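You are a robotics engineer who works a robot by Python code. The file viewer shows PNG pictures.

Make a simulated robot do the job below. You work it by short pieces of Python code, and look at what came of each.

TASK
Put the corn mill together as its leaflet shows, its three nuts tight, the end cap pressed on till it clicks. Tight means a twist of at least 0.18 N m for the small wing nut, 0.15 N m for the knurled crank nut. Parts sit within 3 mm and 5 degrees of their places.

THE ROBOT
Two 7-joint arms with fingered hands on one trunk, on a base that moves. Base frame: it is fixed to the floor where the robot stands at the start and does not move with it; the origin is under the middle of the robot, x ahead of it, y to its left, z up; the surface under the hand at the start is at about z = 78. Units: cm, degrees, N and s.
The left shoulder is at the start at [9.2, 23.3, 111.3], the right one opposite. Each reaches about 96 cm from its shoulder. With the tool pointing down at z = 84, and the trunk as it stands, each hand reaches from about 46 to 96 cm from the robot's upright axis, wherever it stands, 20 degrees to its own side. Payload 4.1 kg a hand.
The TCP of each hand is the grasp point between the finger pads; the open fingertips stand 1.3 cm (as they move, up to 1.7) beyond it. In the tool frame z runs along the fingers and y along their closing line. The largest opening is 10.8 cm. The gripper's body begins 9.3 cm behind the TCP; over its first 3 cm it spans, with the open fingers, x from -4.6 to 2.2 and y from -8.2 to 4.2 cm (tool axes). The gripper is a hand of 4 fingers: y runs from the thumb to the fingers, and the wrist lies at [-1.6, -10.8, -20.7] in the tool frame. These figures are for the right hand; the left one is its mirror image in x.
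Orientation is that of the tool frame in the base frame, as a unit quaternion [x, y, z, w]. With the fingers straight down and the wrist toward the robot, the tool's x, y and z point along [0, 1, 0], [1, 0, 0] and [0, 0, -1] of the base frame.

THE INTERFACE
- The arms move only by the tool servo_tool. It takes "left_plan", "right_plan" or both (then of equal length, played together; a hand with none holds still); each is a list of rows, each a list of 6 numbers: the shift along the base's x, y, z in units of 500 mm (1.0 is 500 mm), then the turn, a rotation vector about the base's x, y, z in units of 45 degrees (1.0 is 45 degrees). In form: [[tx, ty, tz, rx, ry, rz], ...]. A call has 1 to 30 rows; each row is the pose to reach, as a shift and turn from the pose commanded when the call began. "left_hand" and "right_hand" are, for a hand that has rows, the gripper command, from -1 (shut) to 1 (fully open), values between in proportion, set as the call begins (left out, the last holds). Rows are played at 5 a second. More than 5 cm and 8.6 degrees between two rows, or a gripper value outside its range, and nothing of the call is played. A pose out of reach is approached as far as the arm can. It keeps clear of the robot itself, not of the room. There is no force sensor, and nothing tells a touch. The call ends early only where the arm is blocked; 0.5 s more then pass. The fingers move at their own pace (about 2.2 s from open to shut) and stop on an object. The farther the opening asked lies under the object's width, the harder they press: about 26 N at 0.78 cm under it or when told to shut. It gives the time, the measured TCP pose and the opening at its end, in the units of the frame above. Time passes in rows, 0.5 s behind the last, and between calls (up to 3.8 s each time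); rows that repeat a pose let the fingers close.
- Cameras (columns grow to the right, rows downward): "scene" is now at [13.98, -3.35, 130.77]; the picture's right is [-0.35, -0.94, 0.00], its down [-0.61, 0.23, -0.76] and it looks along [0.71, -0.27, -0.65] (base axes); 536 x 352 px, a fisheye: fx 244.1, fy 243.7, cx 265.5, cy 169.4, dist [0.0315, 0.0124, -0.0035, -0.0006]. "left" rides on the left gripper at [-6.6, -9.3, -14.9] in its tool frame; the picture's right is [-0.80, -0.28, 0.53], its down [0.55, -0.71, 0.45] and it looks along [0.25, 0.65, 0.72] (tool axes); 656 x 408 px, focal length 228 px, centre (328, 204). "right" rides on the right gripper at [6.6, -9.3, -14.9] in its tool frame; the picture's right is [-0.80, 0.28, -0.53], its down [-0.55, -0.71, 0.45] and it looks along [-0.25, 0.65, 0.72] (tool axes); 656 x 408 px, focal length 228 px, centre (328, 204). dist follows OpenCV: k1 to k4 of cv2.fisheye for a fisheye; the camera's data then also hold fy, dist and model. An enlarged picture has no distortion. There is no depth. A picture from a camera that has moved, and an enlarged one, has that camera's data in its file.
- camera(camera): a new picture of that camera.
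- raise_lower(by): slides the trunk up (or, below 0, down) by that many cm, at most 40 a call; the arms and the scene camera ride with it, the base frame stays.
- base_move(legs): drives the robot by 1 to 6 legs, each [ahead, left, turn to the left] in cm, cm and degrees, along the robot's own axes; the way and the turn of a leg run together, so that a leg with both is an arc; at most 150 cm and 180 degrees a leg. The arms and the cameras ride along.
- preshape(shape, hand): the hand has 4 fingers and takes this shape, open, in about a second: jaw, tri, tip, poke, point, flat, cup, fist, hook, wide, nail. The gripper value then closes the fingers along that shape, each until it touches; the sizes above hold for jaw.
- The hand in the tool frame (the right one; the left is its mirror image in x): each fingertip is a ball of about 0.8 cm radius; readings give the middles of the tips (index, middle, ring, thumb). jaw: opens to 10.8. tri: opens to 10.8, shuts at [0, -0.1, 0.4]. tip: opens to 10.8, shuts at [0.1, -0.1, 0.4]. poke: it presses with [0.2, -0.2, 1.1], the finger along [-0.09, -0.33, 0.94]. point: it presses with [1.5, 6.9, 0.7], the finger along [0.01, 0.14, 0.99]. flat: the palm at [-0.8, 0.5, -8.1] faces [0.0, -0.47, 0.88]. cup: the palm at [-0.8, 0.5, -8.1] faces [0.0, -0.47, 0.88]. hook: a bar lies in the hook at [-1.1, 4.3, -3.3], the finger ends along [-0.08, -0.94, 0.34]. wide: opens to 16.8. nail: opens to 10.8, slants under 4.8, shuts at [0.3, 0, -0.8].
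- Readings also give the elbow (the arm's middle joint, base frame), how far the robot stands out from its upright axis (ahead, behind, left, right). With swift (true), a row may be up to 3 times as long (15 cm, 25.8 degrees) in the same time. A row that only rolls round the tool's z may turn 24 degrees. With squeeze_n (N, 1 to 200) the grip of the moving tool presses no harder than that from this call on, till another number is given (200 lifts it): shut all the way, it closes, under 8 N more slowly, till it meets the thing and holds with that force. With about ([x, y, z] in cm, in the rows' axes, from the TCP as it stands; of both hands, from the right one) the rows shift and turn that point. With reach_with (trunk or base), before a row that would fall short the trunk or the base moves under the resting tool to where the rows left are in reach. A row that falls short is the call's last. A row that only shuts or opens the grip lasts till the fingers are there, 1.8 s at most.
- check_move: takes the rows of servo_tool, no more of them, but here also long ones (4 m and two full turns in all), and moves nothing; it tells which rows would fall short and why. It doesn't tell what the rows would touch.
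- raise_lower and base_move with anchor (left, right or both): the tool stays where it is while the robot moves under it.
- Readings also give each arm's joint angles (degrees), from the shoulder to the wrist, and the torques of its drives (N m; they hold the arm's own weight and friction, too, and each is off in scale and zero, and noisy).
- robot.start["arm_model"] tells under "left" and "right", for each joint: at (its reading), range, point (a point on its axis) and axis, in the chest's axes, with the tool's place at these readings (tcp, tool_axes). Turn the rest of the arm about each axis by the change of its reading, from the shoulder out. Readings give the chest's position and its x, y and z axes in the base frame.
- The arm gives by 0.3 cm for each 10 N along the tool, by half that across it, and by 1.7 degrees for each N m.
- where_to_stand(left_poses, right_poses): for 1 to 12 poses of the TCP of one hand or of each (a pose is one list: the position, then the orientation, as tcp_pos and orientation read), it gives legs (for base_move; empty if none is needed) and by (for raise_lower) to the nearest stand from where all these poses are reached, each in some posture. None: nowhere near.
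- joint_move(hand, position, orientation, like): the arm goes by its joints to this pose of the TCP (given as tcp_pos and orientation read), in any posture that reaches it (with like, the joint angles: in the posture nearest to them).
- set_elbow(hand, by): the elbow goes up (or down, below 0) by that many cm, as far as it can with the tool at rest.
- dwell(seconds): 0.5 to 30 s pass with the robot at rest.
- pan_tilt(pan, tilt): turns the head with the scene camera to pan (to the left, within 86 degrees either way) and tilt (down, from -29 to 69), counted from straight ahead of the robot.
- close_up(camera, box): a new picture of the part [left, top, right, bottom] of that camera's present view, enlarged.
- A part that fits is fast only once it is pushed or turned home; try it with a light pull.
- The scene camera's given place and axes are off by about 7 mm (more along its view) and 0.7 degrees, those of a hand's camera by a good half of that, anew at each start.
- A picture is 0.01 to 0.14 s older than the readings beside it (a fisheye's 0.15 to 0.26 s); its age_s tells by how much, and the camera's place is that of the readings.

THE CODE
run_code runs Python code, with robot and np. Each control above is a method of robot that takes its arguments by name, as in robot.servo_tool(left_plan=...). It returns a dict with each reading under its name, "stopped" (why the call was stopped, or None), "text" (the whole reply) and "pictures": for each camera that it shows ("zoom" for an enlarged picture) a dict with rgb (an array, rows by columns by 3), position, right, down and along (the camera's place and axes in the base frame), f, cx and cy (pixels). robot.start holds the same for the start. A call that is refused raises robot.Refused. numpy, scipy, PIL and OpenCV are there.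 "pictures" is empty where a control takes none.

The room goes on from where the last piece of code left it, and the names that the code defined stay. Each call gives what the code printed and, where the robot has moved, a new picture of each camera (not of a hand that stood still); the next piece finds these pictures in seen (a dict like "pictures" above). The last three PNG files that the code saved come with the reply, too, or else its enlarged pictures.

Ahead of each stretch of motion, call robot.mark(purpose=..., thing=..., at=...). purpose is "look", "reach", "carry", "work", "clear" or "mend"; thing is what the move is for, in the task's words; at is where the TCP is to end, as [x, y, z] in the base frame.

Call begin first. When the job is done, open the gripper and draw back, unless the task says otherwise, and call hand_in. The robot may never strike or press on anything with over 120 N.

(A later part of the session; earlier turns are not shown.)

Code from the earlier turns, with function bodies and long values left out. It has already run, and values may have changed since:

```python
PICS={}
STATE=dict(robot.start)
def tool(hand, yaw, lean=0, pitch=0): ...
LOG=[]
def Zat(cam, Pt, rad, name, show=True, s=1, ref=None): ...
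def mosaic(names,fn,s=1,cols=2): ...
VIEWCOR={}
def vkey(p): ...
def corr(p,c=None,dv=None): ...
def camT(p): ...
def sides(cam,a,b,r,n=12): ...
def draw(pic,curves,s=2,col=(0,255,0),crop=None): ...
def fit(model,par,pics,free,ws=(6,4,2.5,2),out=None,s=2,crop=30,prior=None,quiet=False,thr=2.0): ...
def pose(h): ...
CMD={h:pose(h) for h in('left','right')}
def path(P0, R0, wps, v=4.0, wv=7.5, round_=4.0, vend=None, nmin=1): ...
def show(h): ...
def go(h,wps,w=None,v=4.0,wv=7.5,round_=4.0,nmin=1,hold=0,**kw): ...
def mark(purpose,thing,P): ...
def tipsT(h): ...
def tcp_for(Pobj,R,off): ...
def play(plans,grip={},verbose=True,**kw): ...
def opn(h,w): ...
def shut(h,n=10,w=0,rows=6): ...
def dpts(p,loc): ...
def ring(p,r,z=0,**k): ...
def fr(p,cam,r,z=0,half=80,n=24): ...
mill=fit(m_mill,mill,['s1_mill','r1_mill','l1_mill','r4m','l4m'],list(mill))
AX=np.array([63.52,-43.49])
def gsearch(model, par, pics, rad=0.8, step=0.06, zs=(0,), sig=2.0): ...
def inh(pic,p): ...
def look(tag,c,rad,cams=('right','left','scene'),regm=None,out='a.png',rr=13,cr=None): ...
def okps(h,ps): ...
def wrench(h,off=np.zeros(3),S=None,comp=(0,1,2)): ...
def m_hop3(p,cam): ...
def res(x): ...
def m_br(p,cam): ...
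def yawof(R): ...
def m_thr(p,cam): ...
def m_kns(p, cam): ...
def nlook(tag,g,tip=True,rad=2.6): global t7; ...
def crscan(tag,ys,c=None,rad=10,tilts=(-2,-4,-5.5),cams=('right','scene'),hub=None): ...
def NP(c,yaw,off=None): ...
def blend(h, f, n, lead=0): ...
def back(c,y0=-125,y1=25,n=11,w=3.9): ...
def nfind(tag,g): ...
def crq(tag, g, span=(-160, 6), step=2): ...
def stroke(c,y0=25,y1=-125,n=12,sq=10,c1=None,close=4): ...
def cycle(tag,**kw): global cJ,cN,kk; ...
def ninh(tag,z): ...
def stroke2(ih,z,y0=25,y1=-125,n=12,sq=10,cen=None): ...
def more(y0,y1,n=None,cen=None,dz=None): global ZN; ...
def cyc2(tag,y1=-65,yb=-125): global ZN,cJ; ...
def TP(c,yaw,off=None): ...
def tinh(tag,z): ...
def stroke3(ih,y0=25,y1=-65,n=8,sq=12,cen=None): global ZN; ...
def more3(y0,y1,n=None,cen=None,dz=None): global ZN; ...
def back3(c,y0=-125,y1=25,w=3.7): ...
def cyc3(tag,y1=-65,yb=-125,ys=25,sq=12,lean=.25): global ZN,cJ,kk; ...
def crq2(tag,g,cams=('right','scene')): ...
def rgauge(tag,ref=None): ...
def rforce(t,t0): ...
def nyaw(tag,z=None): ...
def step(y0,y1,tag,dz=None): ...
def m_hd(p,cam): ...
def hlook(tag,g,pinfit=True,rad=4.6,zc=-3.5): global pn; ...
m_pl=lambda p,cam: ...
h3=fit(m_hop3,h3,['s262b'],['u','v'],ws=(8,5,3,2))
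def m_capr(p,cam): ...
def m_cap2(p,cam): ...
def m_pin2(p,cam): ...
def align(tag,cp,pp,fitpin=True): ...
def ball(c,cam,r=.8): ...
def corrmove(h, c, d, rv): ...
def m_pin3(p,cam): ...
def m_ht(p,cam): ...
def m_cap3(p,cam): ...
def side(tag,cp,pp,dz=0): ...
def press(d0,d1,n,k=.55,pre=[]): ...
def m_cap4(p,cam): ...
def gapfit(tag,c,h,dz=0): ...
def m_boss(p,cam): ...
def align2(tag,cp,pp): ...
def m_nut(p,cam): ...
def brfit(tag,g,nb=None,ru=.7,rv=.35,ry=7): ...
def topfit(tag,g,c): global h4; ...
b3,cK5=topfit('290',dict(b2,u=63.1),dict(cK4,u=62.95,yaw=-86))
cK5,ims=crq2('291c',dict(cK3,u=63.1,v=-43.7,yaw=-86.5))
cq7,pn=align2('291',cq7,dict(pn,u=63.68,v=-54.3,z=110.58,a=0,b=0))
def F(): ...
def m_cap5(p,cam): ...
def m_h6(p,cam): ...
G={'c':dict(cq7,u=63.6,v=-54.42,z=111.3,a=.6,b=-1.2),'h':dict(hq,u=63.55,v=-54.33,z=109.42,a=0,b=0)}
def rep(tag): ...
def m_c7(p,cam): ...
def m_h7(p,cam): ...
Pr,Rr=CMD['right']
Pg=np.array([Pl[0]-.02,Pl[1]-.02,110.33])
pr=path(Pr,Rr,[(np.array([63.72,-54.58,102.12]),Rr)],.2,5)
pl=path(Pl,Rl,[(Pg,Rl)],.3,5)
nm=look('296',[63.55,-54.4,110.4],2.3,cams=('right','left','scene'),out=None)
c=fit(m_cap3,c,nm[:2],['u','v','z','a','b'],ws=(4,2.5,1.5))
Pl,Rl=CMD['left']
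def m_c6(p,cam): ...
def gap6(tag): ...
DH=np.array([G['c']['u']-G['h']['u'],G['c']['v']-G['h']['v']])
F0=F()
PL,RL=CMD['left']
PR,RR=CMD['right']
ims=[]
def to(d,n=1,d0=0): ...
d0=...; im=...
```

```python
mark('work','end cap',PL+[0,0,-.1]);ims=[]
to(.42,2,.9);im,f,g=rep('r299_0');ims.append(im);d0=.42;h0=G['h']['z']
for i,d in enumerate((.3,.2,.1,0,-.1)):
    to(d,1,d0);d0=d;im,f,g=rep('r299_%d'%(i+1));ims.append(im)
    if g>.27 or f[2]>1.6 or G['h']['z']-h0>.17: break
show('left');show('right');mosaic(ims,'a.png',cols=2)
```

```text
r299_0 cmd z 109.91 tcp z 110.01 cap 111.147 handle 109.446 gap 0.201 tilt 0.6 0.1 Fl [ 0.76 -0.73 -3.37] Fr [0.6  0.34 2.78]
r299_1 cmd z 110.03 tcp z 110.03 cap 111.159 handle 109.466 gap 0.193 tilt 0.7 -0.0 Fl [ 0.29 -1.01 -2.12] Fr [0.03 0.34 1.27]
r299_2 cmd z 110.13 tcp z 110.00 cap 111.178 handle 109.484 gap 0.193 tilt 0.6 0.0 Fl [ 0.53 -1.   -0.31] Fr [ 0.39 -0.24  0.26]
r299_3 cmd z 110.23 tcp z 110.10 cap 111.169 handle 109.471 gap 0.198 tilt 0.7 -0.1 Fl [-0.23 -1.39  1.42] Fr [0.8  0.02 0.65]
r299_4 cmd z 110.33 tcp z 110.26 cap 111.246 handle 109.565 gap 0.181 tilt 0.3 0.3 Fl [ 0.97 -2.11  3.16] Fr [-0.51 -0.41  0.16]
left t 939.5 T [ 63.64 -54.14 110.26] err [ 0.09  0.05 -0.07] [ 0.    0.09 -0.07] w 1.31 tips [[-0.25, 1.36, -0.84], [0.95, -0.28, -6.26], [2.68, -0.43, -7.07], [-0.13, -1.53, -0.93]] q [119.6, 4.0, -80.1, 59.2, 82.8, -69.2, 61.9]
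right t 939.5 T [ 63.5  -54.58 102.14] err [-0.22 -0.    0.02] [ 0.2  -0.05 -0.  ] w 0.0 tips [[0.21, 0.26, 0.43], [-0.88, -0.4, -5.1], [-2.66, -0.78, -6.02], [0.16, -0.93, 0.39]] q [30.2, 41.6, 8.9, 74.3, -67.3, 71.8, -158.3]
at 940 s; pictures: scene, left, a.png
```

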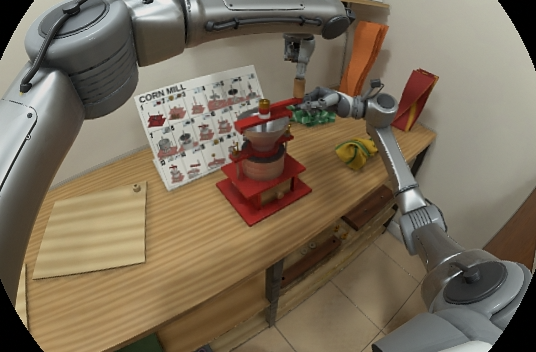

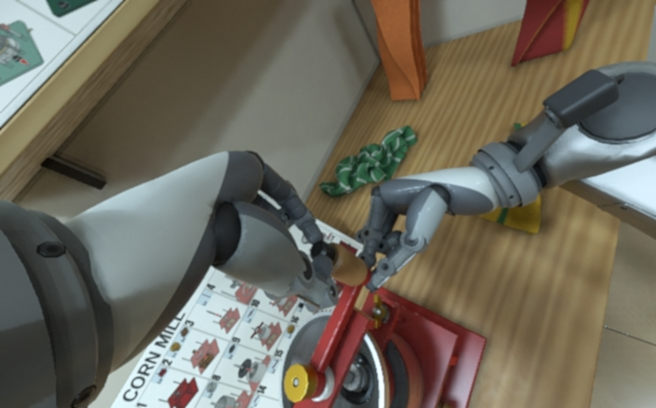

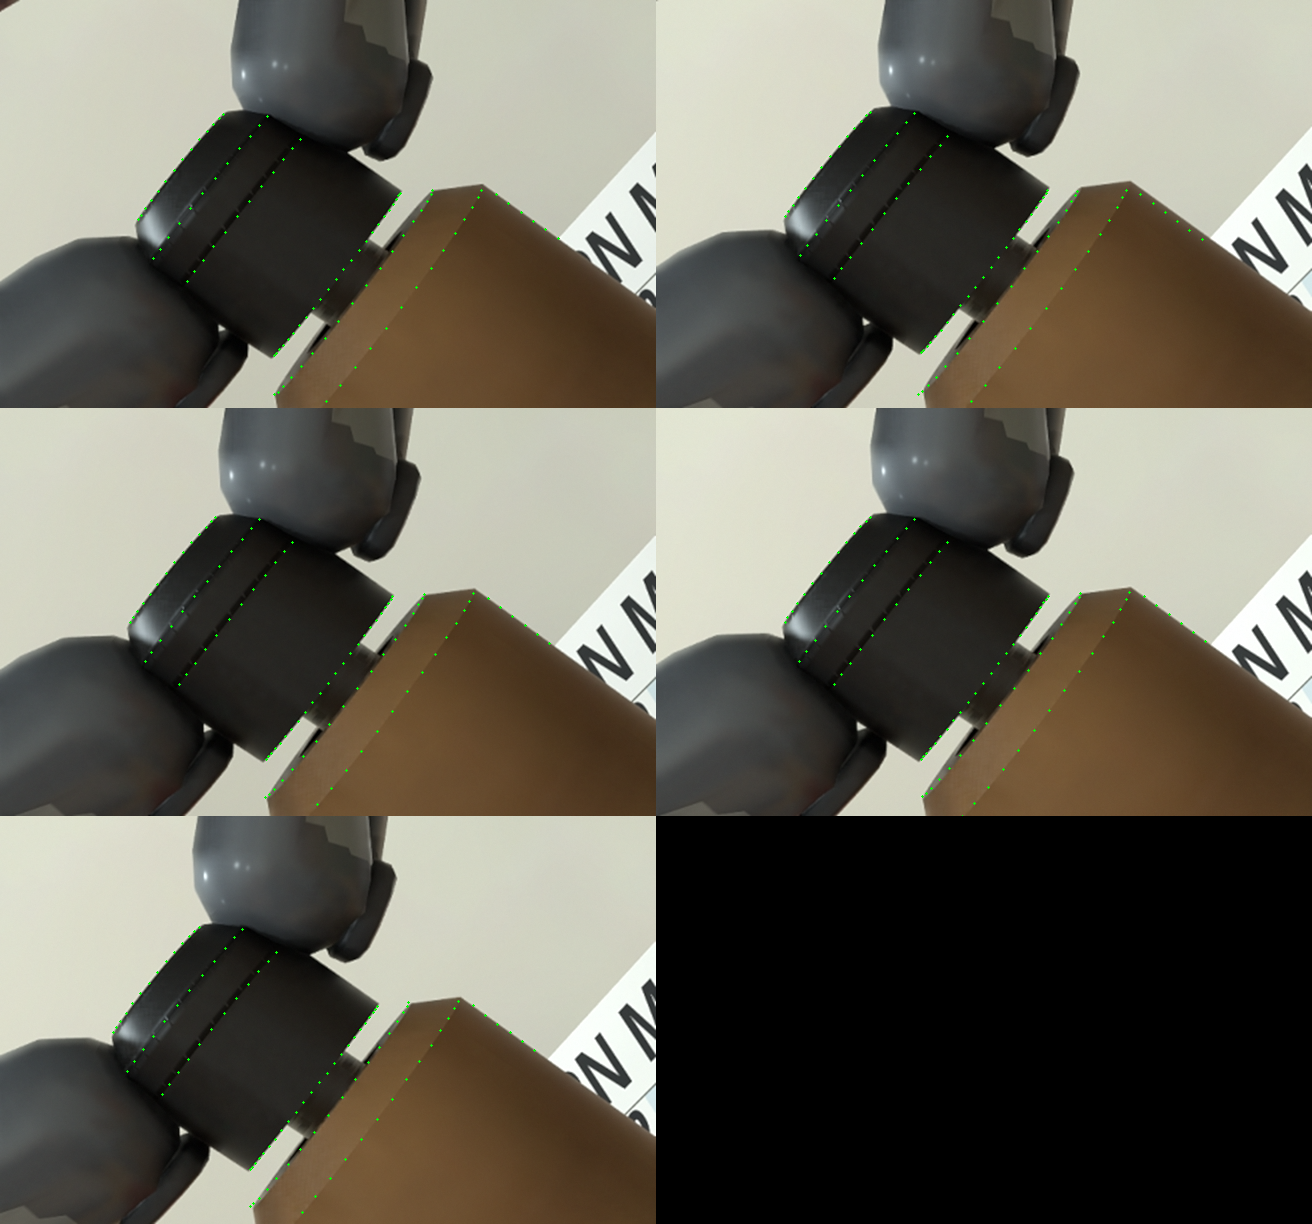

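```python
to(.17,1,0)
Pl,Rl=CMD['left'];Pr,Rr=CMD['right'];mark('clear','end cap',Pl+[0,0,3])
opn('left',4.6)
play({'left':path(Pl,Rl,[(Pl+[0,0,3.0],Rl)],1.2,5),'right':path(Pr,Rr,[(Pr+[0,-.3,-.8],Rr)],.4,5)})
im,f,g=rep('r300')
print(AX,mill)
b4,cK6=topfit('301',b3,cK5)
im.save('b.png')
```

```text
left t 944.5 T [ 63.61 -54.17 110.01] err [ 0.06  0.02 -0.15] [ 0.    0.09 -0.07] w 4.62 tips [[0.01, 3.02, -0.8], [0.95, -0.4, -5.14], [2.73, -0.75, -5.97], [0.17, -3.08, -0.83]] q [119.5, 4.0, -80.2, 59.4, 82.6, -69.2, 62.2]
left t 945.8 T [ 63.66 -54.16 113.09] err [ 0.11  0.03 -0.07] [ 0.02  0.25 -0.07] w 4.62 tips [[0.01, 3.02, -0.8], [0.95, -0.4, -5.14], [2.73, -0.75, -5.97], [0.17, -3.08, -0.83]] q [121.5, 3.1, -77.9, 54.8, 84.4, -71.2, 58.3]
right t 945.8 T [ 63.6  -54.86 101.39] err [-0.12  0.02  0.04] [ 0.2  -0.05 -0.  ] w 0.0 tips [[0.21, 0.26, 0.43], [-0.88, -0.4, -5.1], [-2.66, -0.78, -6.02], [0.16, -0.93, 0.39]] q [29.9, 41.3, 8.9, 73.4, -67.1, 72.2, -159.6]
r300 cmd z 113.16 tcp z 113.09 cap 111.221 handle 109.528 gap 0.193 tilt 0.4 0.3 Fl [ 0.45 -0.19 -0.84] Fr [-0.11 -0.02 -0.11]
[ 63.52 -43.49] {'u': 63.51135317710014, 'v': -43.48583494018324, 'z': 87.27330948503815, 'z2': 86.91466459738443, 'zd': 86.28575259701887, 'R': 1.5156860449045035, 'r': 0.982547118439098, 'r2': 4.4754292833141225, 'yaw': 0.9742643494584932, 'a_': 9.49690075633871, 'b_': 6.989851197477723, 'sd': 7.815595559837098, 'sr': 0.2740522338971094}
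r301 [ 0.03 -0.02 -0.04 -0.04  0.24 -0.04] s301 [-0.26 -0.05 -0.11 -0.07  0.11 -0.01] 
bridge {'u': 63.21, 'v': -43.6, 'z': 102.15, 'yaw': 87.95} 26.2 [np.float64(26.2), np.float64(26.2), np.float64(18.2), np.float64(26.2)]
{'u': 63.22, 'v': -43.6, 'z': 102.14, 'yaw': 87.94, 'a': 0.01, 'b': 0.46} med px 0.28
{'u': 63.53, 'v': -43.5, 'z': 101.3, 'a': -0.1, 'b': -0.13} med px 0.23
r301c [ 0.04 -0.02 -0.04 -0.04  0.22 -0.04] s301c [-0.28 -0.06 -0.1  -0.07  0.12  0.  ] 
crank {'u': 63.31, 'v': -43.86, 'z': 104.65, 'yaw': -89.78} pitch -0.8 roll -0.4 score 17.7 boss [ 63.34 -54.35 103.8 ]
at 950 s; pictures: scene, right, left, a.png, b.png
```

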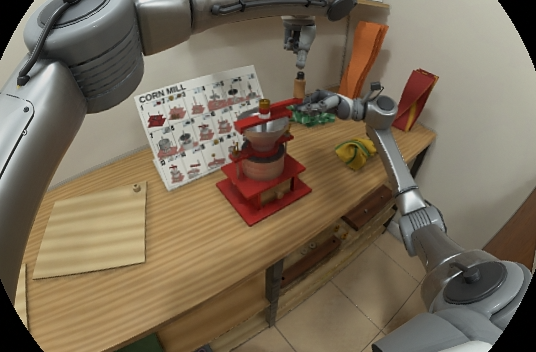

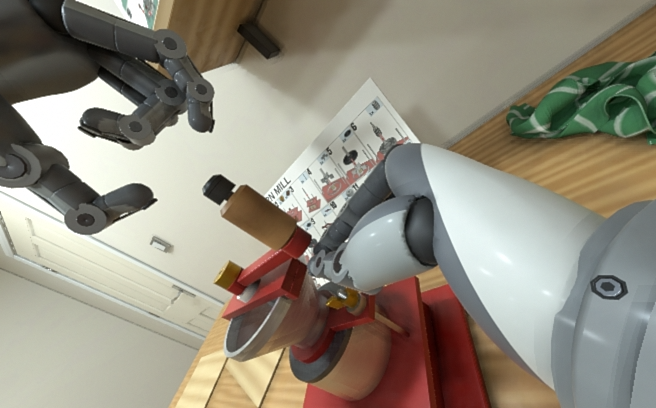

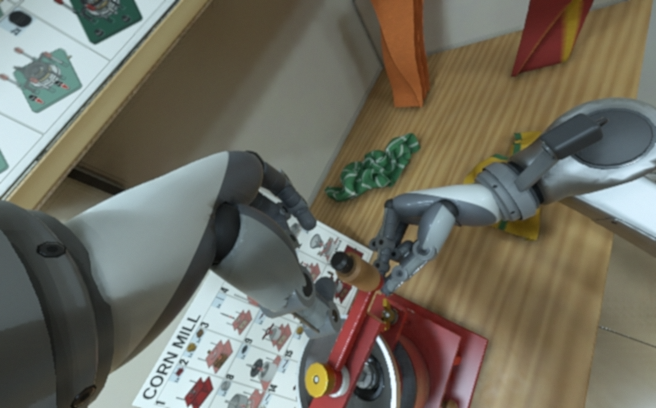

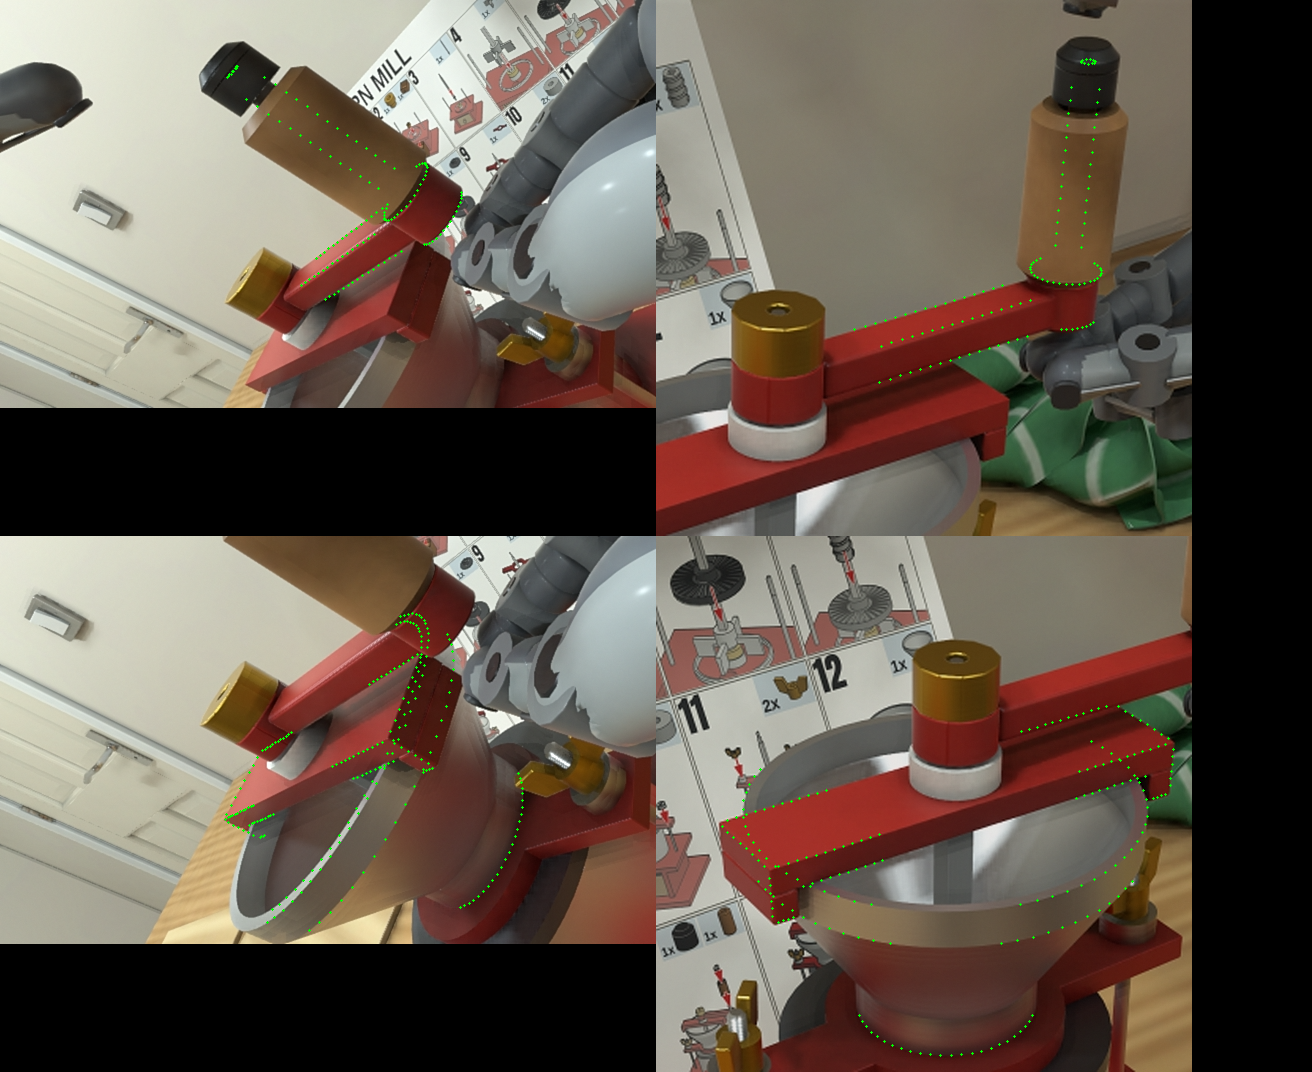

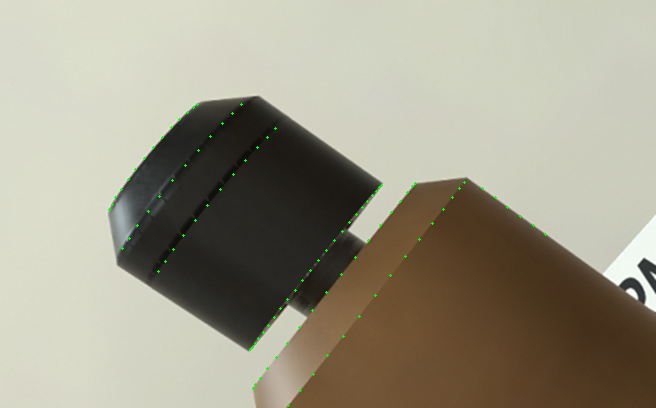

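```python
Pl,Rl=CMD['left'];Rb=tool('left',-2.05,0,1);Pg=tcp_for([63.30,-41.0,101.8],Rb,[-.1,0,-.82]);print(Pg)
ps=path(Pl,Rl,[(np.array([63.5,-43.5,113.2]),tool('left',-14,0,2)),(Pg+[0,0,7.5],Rb),(Pg+[0,0,2.4],Rb)],3.0,6.0,round_=2.5)
print(len(ps),okps('left',ps+[(Pg,Rb)]))
```

```text
[ 63.32 -40.9  100.98]
10 (True, 'every row is in reach')
at 952 s; pictures: scene
```

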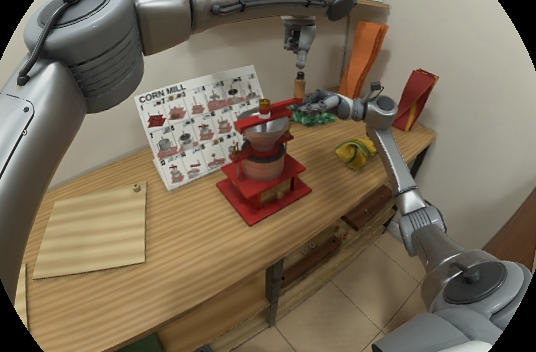

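```python
mark('mend','bridge',Pg)
play({'left':ps})
nm=look('302',[63.4,-41.8,103],5.5,cams=('right','left','scene'),out=None)
tp=tipsT('left');print(tp)
mosaic([draw(n,m_br(b4,camT(corr(n)))+[ball(tp[k]-[0,0,2.4],camT(corr(n))) for k in (0,3)],1) for n in nm],'a.png',cols=2)
```

```text
left t 954.5 T [ 63.28 -40.9  103.37] err [-0.03 -0.   -0.01] [ 0.02  0.17 -0.28] w 4.62 tips [[-0.09, 2.92, -0.85], [0.95, -0.4, -5.14], [2.73, -0.75, -5.97], [0.17, -3.08, -0.83]] q [118.4, 17.5, -89.3, 90.8, 81.1, -84.6, 110.8]
(moved)r302 [ 0.04 -0.01 -0.04 -0.04  0.22 -0.02] (moved)l302 [-0.05 -0.02 -0.01 -0.12  0.07  0.01] s302 [-0.19 -0.03 -0.13 -0.05  0.03 -0.02] 
[[ 66.19 -41.11 104.26]
 [ 62.85 -39.93 108.5 ]
 [ 62.56 -38.14 109.33]
 [ 60.2  -40.61 104.16]]
at 955 s; pictures: scene, left, a.png
```

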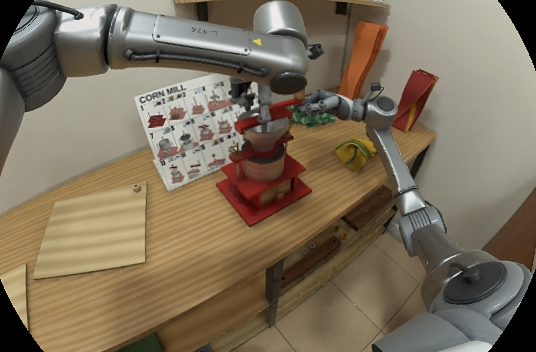

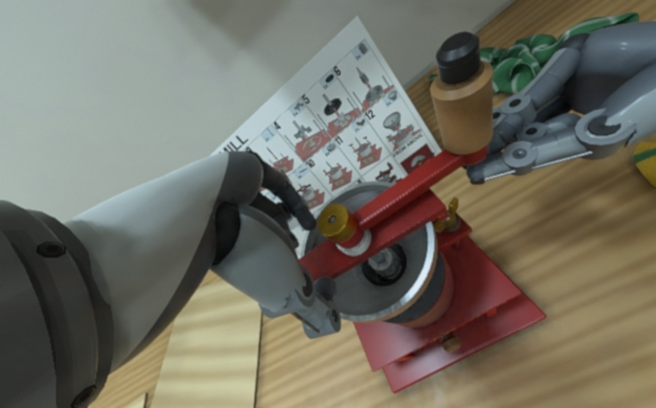

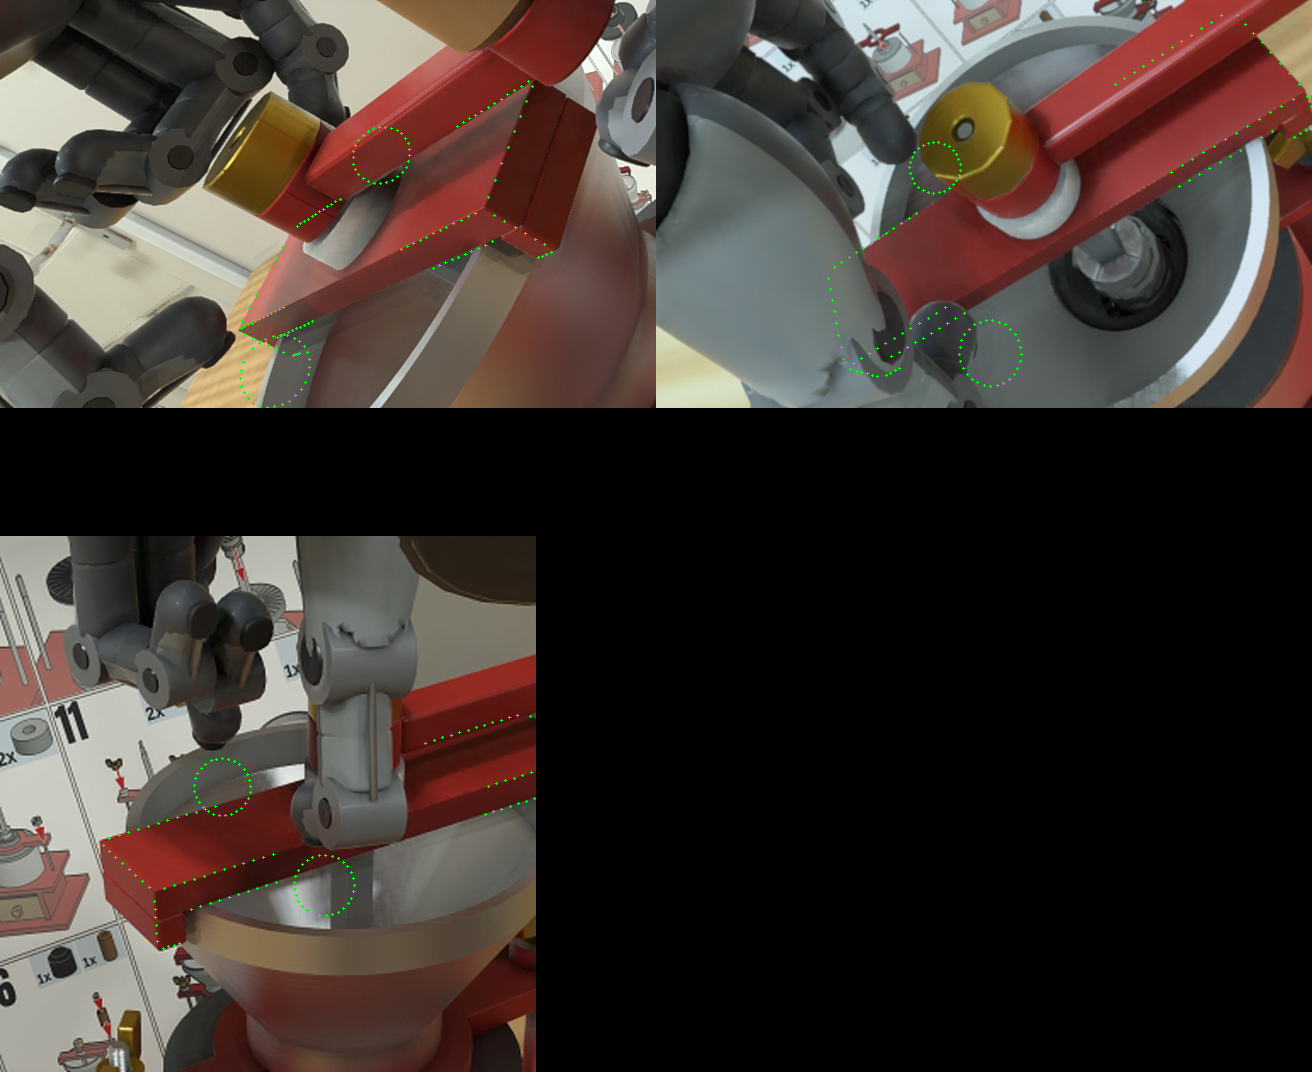

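```python
go('left',[(Pg+[.05,0,0],Rb)],v=.9)
w0=wrench('left')[0]
shut('left',5,0,rows=1)
print(w0,wrench('left')[0],tipsT('left'))
def br2(tag,g):
    nb=look(tag,[63.3,-43.5,101.8],8,cams=('right','scene'),out=None)
    b,_=brfit(tag,g,nb=nb,ru=.45,ry=3);b=fit(m_br,b,nb,['u','v','z','yaw','a','b'],ws=(2.5,1.5))
    h=fit(m_hop3,h3,nb,['u','v','z','a','b'],ws=(5,3,2))
    mosaic([draw(n,m_br(b,camT(corr(n)))+m_hop3(h,camT(corr(n))),1) for n in nb],'a.png',cols=2);return b
b5=br2('303',b4)
```

```text
left t 958.8 T [ 63.33 -40.85 100.9 ] err [-0.04  0.05 -0.08] [0.01 0.17 0.14] w 4.62 tips [[-0.09, 2.92, -0.85], [0.95, -0.4, -5.14], [2.73, -0.75, -5.97], [0.17, -3.08, -0.83]] q [116.7, 16.8, -90.4, 91.7, 79.3, -84.1, 112.9]
left t 960.3 T [ 63.34 -40.79 100.87] err [-0.03  0.11 -0.11] [0.01 0.17 0.14] w 2.96 tips [[-0.16, 2.02, -0.84], [0.99, -0.36, -5.65], [2.72, -0.82, -6.32], [0.0, -2.23, -0.9]] q [116.7, 16.9, -90.5, 91.8, 79.3, -84.1, 113.0]
[ 0.51  0.03 -0.47] [-0.65 -0.59  0.27] [[ 65.34 -41.02 101.74]
 [ 62.93 -39.79 106.51]
 [ 62.52 -38.05 107.18]
 [ 61.1  -40.72 101.74]]
r303 [ 0.02 -0.04 -0.04 -0.09  0.28 -0.03] s303 [-0.17 -0.04 -0.16 -0.05  0.01 -0.01] 
bridge {'u': 63.19, 'v': -43.61, 'z': 102.15, 'yaw': 88.45} 22.9 [np.float64(22.9), np.float64(22.8), np.float64(18.3), np.float64(15.3)]
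{'u': 63.19, 'v': -43.61, 'z': 102.14, 'yaw': 88.43, 'a': -0.02, 'b': 0.18} med px 0.31
{'u': 63.55, 'v': -43.51, 'z': 101.29, 'a': -0.1, 'b': -0.11} med px 0.2
at 961 s; pictures: scene, left, a.png
```

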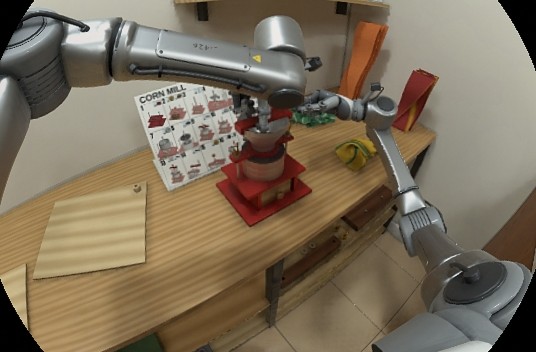

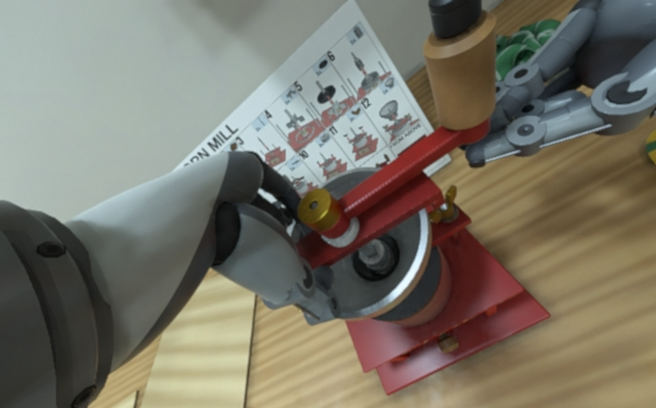

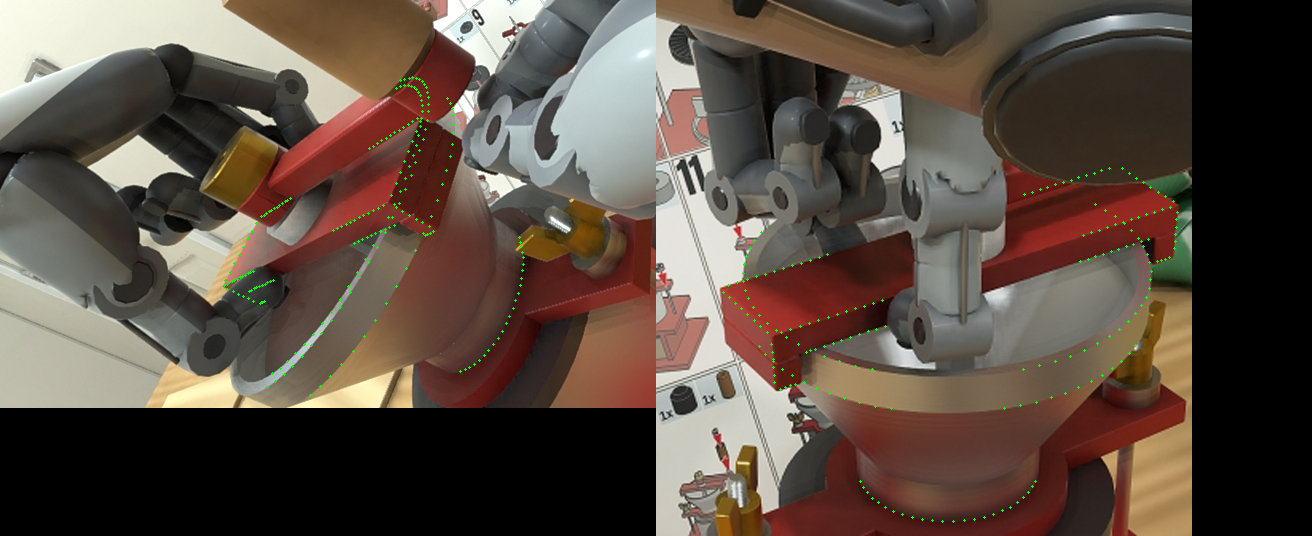

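```python
c=np.array([b5['u'],b5['v'],101.8])
Pg2,Rg2=corrmove('left',c,[.33,.13,0],[0,0,2.6]);mark('mend','bridge',Pg2)
go('left',[(Pg2,Rg2)],v=.12,wv=.9,hold=2)
print(wrench('left')[0])
b6=br2('304',dict(b5,u=63.45,v=-43.5,yaw=90))
```

```text
left t 962.4 T [ 63.56 -40.73 100.91] err [-0.01  0.04 -0.07] [0.02 0.01 0.01] w 3.0 tips [[-0.16, 2.02, -0.84], [0.93, -0.33, -6.13], [2.71, -0.49, -6.95], [0.0, -2.23, -0.9]] q [116.7, 16.4, -90.6, 90.9, 79.9, -85.2, 114.4]
[ 0.54  0.06 -0.66]
r304 [ 0.04 -0.02 -0.03 -0.04  0.22 -0.03] s304 [-0.18 -0.04 -0.15 -0.06  0.02 -0.01] 
bridge {'u': 63.45, 'v': -43.51, 'z': 102.15, 'yaw': 89.46} 21.7 [np.float64(21.7), np.float64(21.7), np.float64(17.2), np.float64(15.7)]
{'u': 63.46, 'v': -43.51, 'z': 102.14, 'yaw': 89.43, 'a': -0.04, 'b': 0.05} med px 0.25
{'u': 63.56, 'v': -43.52, 'z': 101.28, 'a': -0.1, 'b': -0.11} med px 0.19
at 963 s; pictures: scene, a.png
```

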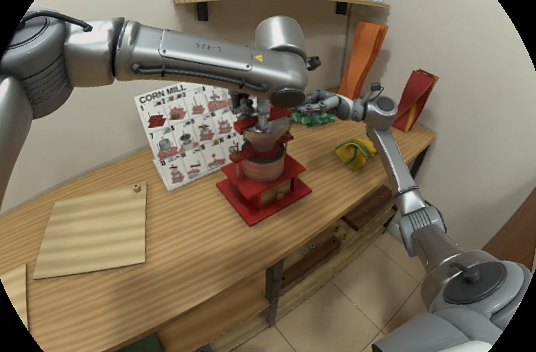

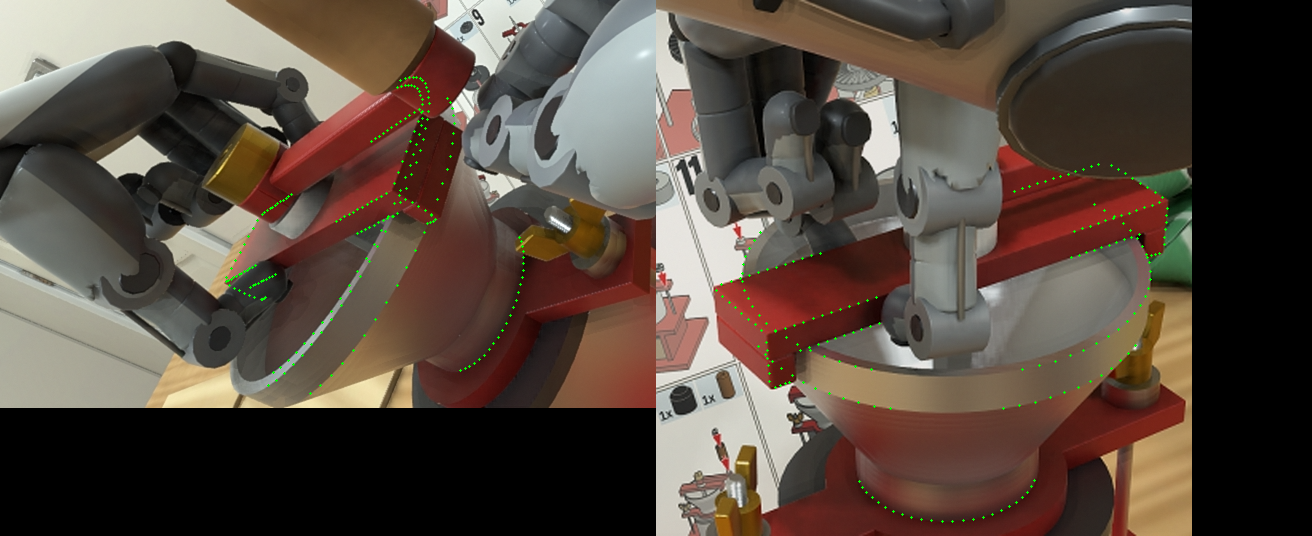

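```python
c=np.array([b6['u'],b6['v'],101.8])
Pg2,Rg2=corrmove('left',c,[.07,.08,0],[0,0,2.2]);mark('mend','bridge',Pg2)
go('left',[(Pg2,Rg2)],v=.12,wv=.9,hold=1)
b7=br2('305',dict(b6,u=63.5,v=-43.47,yaw=90.7))
```

```text
left t 964.2 T [ 63.47 -40.68 100.91] err [-0.07  0.   -0.07] [ 0.03 -0.14  0.04] w 3.0 tips [[-0.16, 2.02, -0.84], [0.93, -0.33, -6.13], [2.71, -0.49, -6.95], [0.0, -2.23, -0.9]] q [117.0, 15.8, -90.6, 90.3, 80.6, -86.5, 116.2]
(moved)r305 [ 0.04 -0.03 -0.04 -0.05  0.22 -0.02] s305 [-0.18 -0.03 -0.17 -0.05  0.03 -0.01] 
bridge {'u': 63.48, 'v': -43.44, 'z': 102.16, 'yaw': 91.32} 21.7 [np.float64(21.7), np.float64(21.7), np.float64(15.9), np.float64(16.8)]
{'u': 63.48, 'v': -43.44, 'z': 102.15, 'yaw': 91.28, 'a': -0.05, 'b': -0.04} med px 0.25
{'u': 63.57, 'v': -43.51, 'z': 101.28, 'a': -0.1, 'b': -0.11} med px 0.2
at 965 s; pictures: scene, a.png
```

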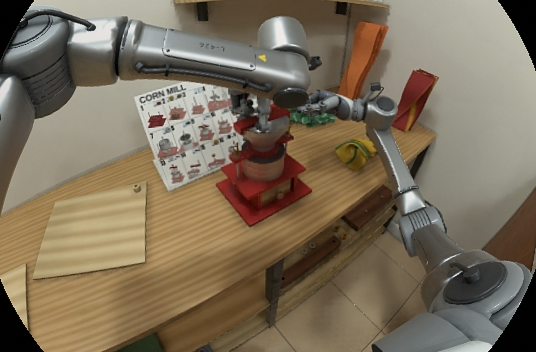

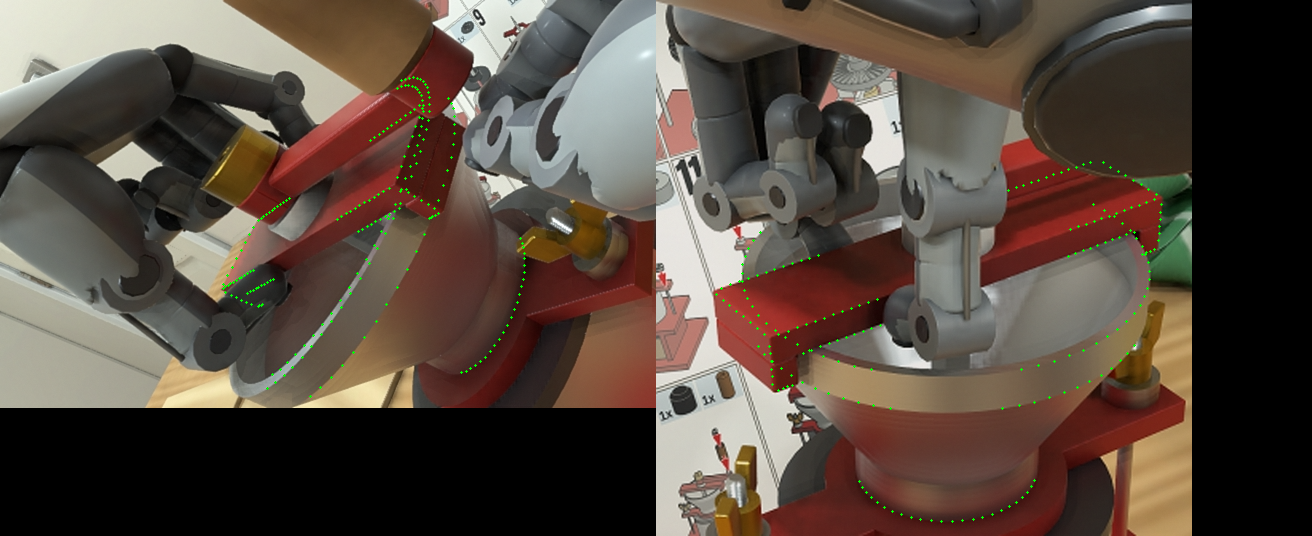

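```python
Pl,Rl=CMD['left'];Pg=np.array([56,-14,110.]);mark('clear','bridge',Pg)
ps=path(Pl,Rl,[(Pl+[0,0,4.5],Rl),(Pl+[0,3,9],Rl),(Pg,tool('left',-8,0,3))],3.0,6,round_=2.0);print(okps('left',ps))
opn('left',4.4)
play({'left':ps})
b8,cK7=topfit('306',b7,dict(cK6,u=63.55,v=-43.7,yaw=-90.5))
```

```text
(True, 'every row is in reach')
left t 966.3 T [ 63.47 -40.64 100.91] err [-0.06  0.05 -0.07] [ 0.03 -0.14  0.04] w 4.4 tips [[-0.13, 2.86, -0.8], [0.89, -0.37, -5.12], [2.74, -0.79, -6.0], [0.1, -3.08, -0.89]] q [117.0, 15.8, -90.6, 90.4, 80.5, -86.6, 116.3]
left t 969.9 T [ 56.13 -13.99 109.92] err [ 0.13  0.01 -0.08] [-0.29  0.03 -0.09] w 4.36 tips [[-0.13, 2.86, -0.8], [0.89, -0.37, -5.12], [2.74, -0.79, -6.0], [0.1, -3.08, -0.89]] q [121.4, 59.9, -81.0, 141.8, 86.8, -88.1, 114.9]
(moved)r306 [ 0.04 -0.01 -0.05 -0.01  0.23 -0.02] (moved)s306 [-0.23 -0.06 -0.11 -0.07  0.08 -0.02] 
bridge {'u': 63.51, 'v': -43.46, 'z': 102.15, 'yaw': 91.35} 24.0 [np.float64(23.9), np.float64(23.9), np.float64(24.0), np.float64(19.0)]
{'u': 63.52, 'v': -43.46, 'z': 102.15, 'yaw': 91.34, 'a': -0.04, 'b': -0.0} med px 0.24
{'u': 63.57, 'v': -43.51, 'z': 101.28, 'a': -0.05, 'b': -0.07} med px 0.2
r306c [ 0.03 -0.01 -0.03 -0.04  0.26 -0.02] s306c [-0.2  -0.04 -0.11 -0.07  0.05 -0.03] 
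crank {'u': 63.34, 'v': -43.79, 'z': 104.67, 'yaw': -89.26} pitch -0.6 roll -0.3 score 18.5 boss [ 63.47 -54.28 103.86]
at 973 s; pictures: scene, left, a.png
```

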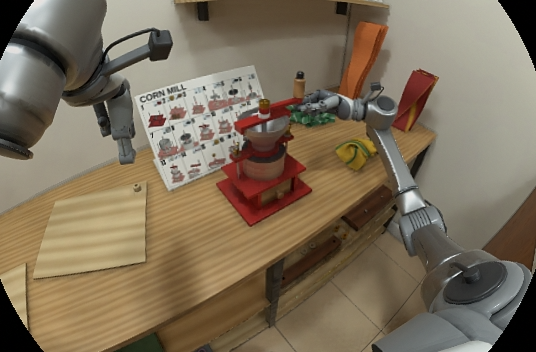

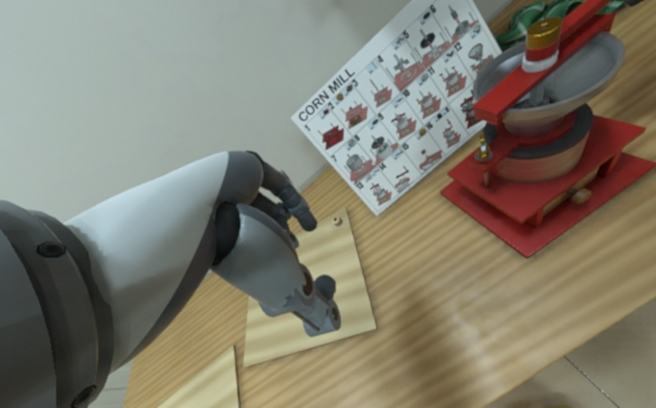

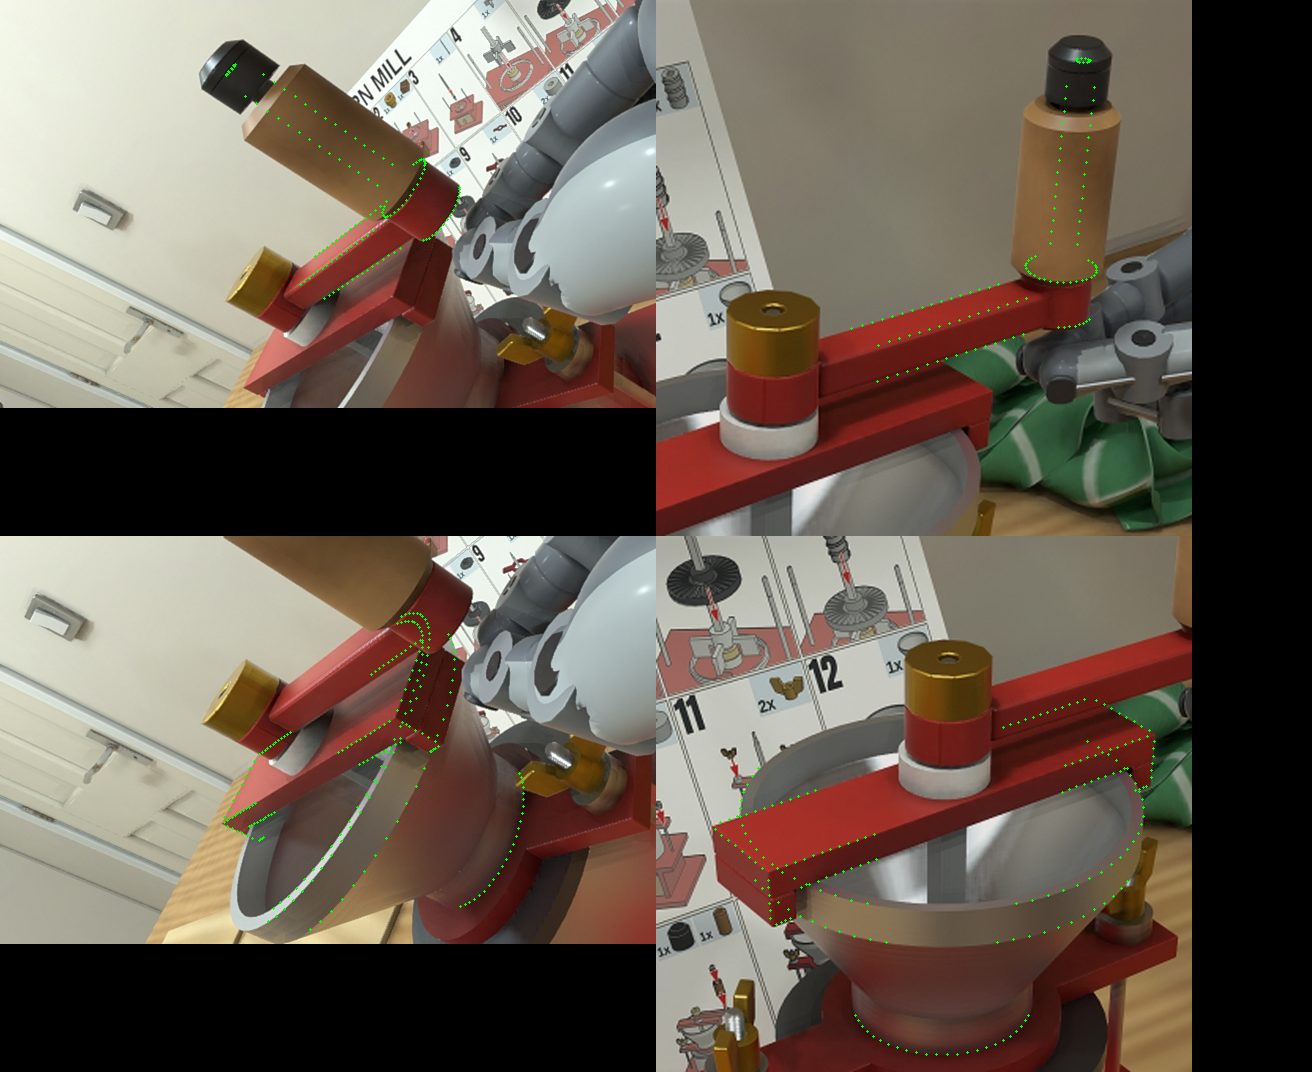

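```python
nm=look('307',[63.45,-43.6,104.2],2.8,cams=('right','left','scene'),out=None)
def m_kn(p,cam): return [ring(p,p['R']-.03,0,n=36),ring(p,p['rh'],0,n=14)]+sides(cam,*dpts(p,[[0,0,-.2],[0,0,-1.3]]),p['R'],8)
nq=dict(u=63.4,v=-43.7,z=106.1,R=1.25,rh=.33);nq=gsearch(m_kn,nq,nm,.3,.03,zs=(-.1,0,.1));nq=fit(m_kn,nq,nm,['u','v','z','R'],ws=(5,3,2))
def m_fl(p,cam): return [fr(p,cam,p['R'],0,80,20),fr(p,cam,p['R'],-p['t'],80,20)]+sides(cam,*dpts(p,[[0,0,-.1],[0,0,-.7]]),p['R'],6)
fq=dict(u=63.5,v=-43.5,z=102.95,R=1.38,t=.8);fq=gsearch(m_fl,fq,nm,.3,.03,zs=(-.1,0,.1));fq=fit(m_fl,fq,nm,['u','v','z','R','t'],ws=(5,3,2))
mosaic([draw(n,m_kn(nq,camT(corr(n)))+m_fl(fq,camT(corr(n))),1) for n in nm],'a.png',cols=2)
```

```text
r307 [ 0.03 -0.01 -0.04 -0.02  0.24 -0.05] l307 [-0.04  0.01 -0.01 -0.13 -0.06  0.13] s307 [-0.2  -0.05 -0.1  -0.07  0.05 -0.03] 
{'u': 63.49, 'v': -43.67, 'z': 106.0, 'R': 1.29} med px 0.56
{'u': 63.51, 'v': -43.56, 'z': 103.09, 'R': 1.41, 't': 0.91} med px 0.23
at 976 s; pictures: a.png
```

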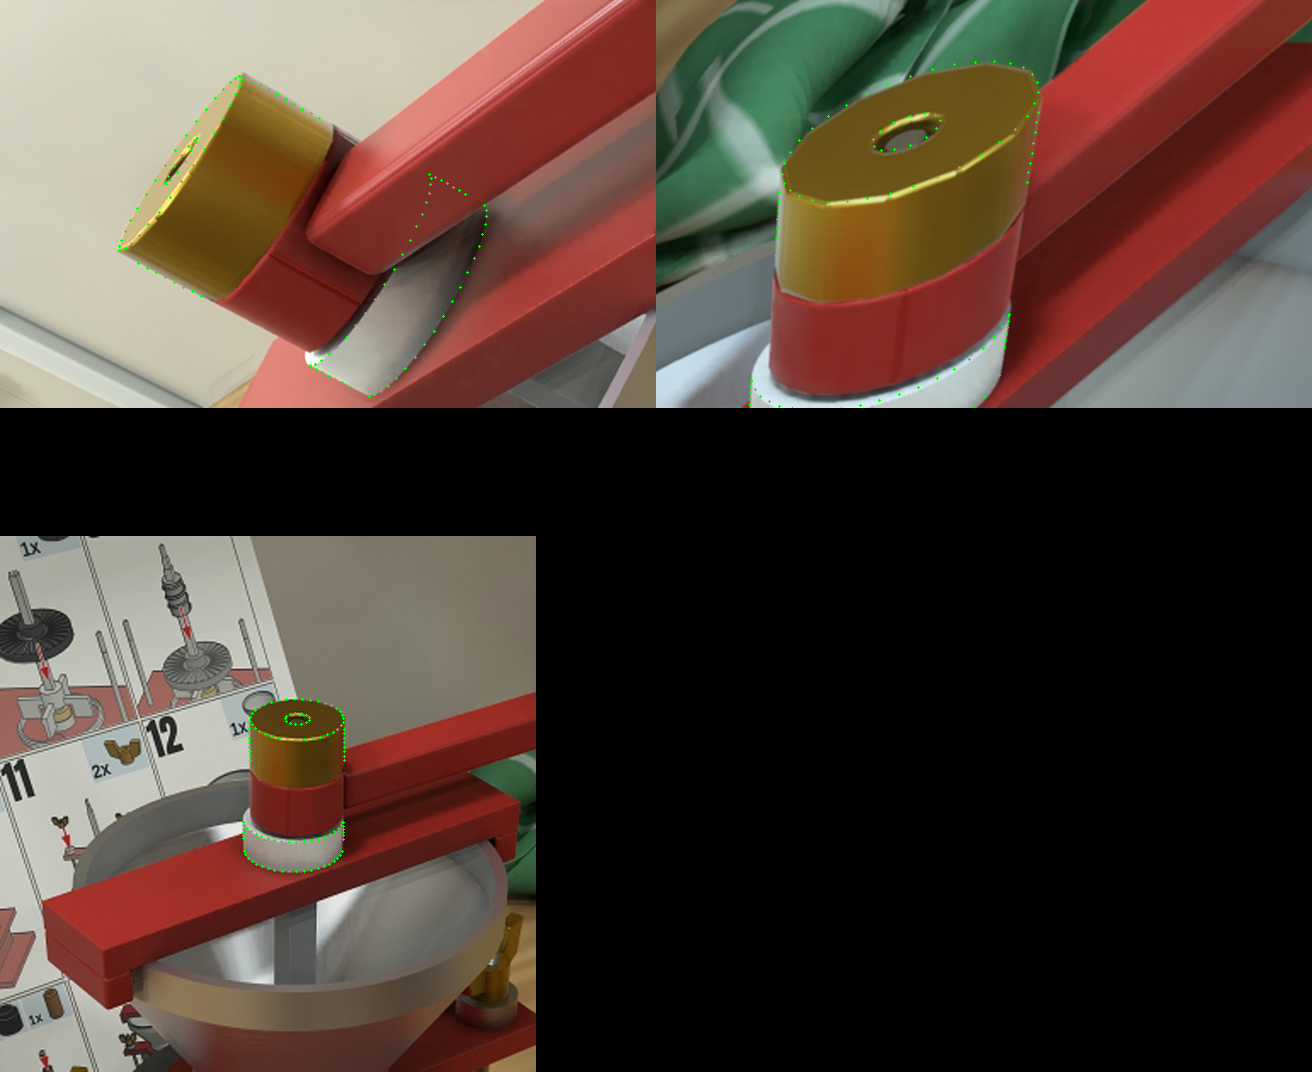

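```python
for t,d in LOG[::-1]:
    if 'right' in d and np.linalg.norm(d['right'][0]-pose('right')[0])>5: print(t,d['right'][0].round(1),round(yawof(d['right'][1])),end=' | ')
    if t<600: break
print();print({k:STATE[k] for k in STATE if 'elbow' in k or 'stand' in k})
im,f,g=rep('r308')
Zat('scene',[62,-43.5,87],13,'s308',False);Zat('left',[62,-43.5,87],13,'l308',False);Zat('right',[63.6,-51.5,95],4,'r308b',False)
mosaic(['s308','l308','r308b',im],'a.png',cols=2)
```

```text
{'left_elbow': [56.67, 2.38, 134.14], 'right_elbow': [-1.04, -65.25, 86.67], 'stands out': [71.4, 28.9, 47.6, 59.9]}
r308 cmd z 110.00 tcp z 109.92 cap 111.248 handle 109.582 gap 0.166 tilt -0.7 1.2 Fl [-0.21  0.01 -0.66] Fr [-0.21 -0.11 -0.23]
at 979 s; pictures: a.png
```

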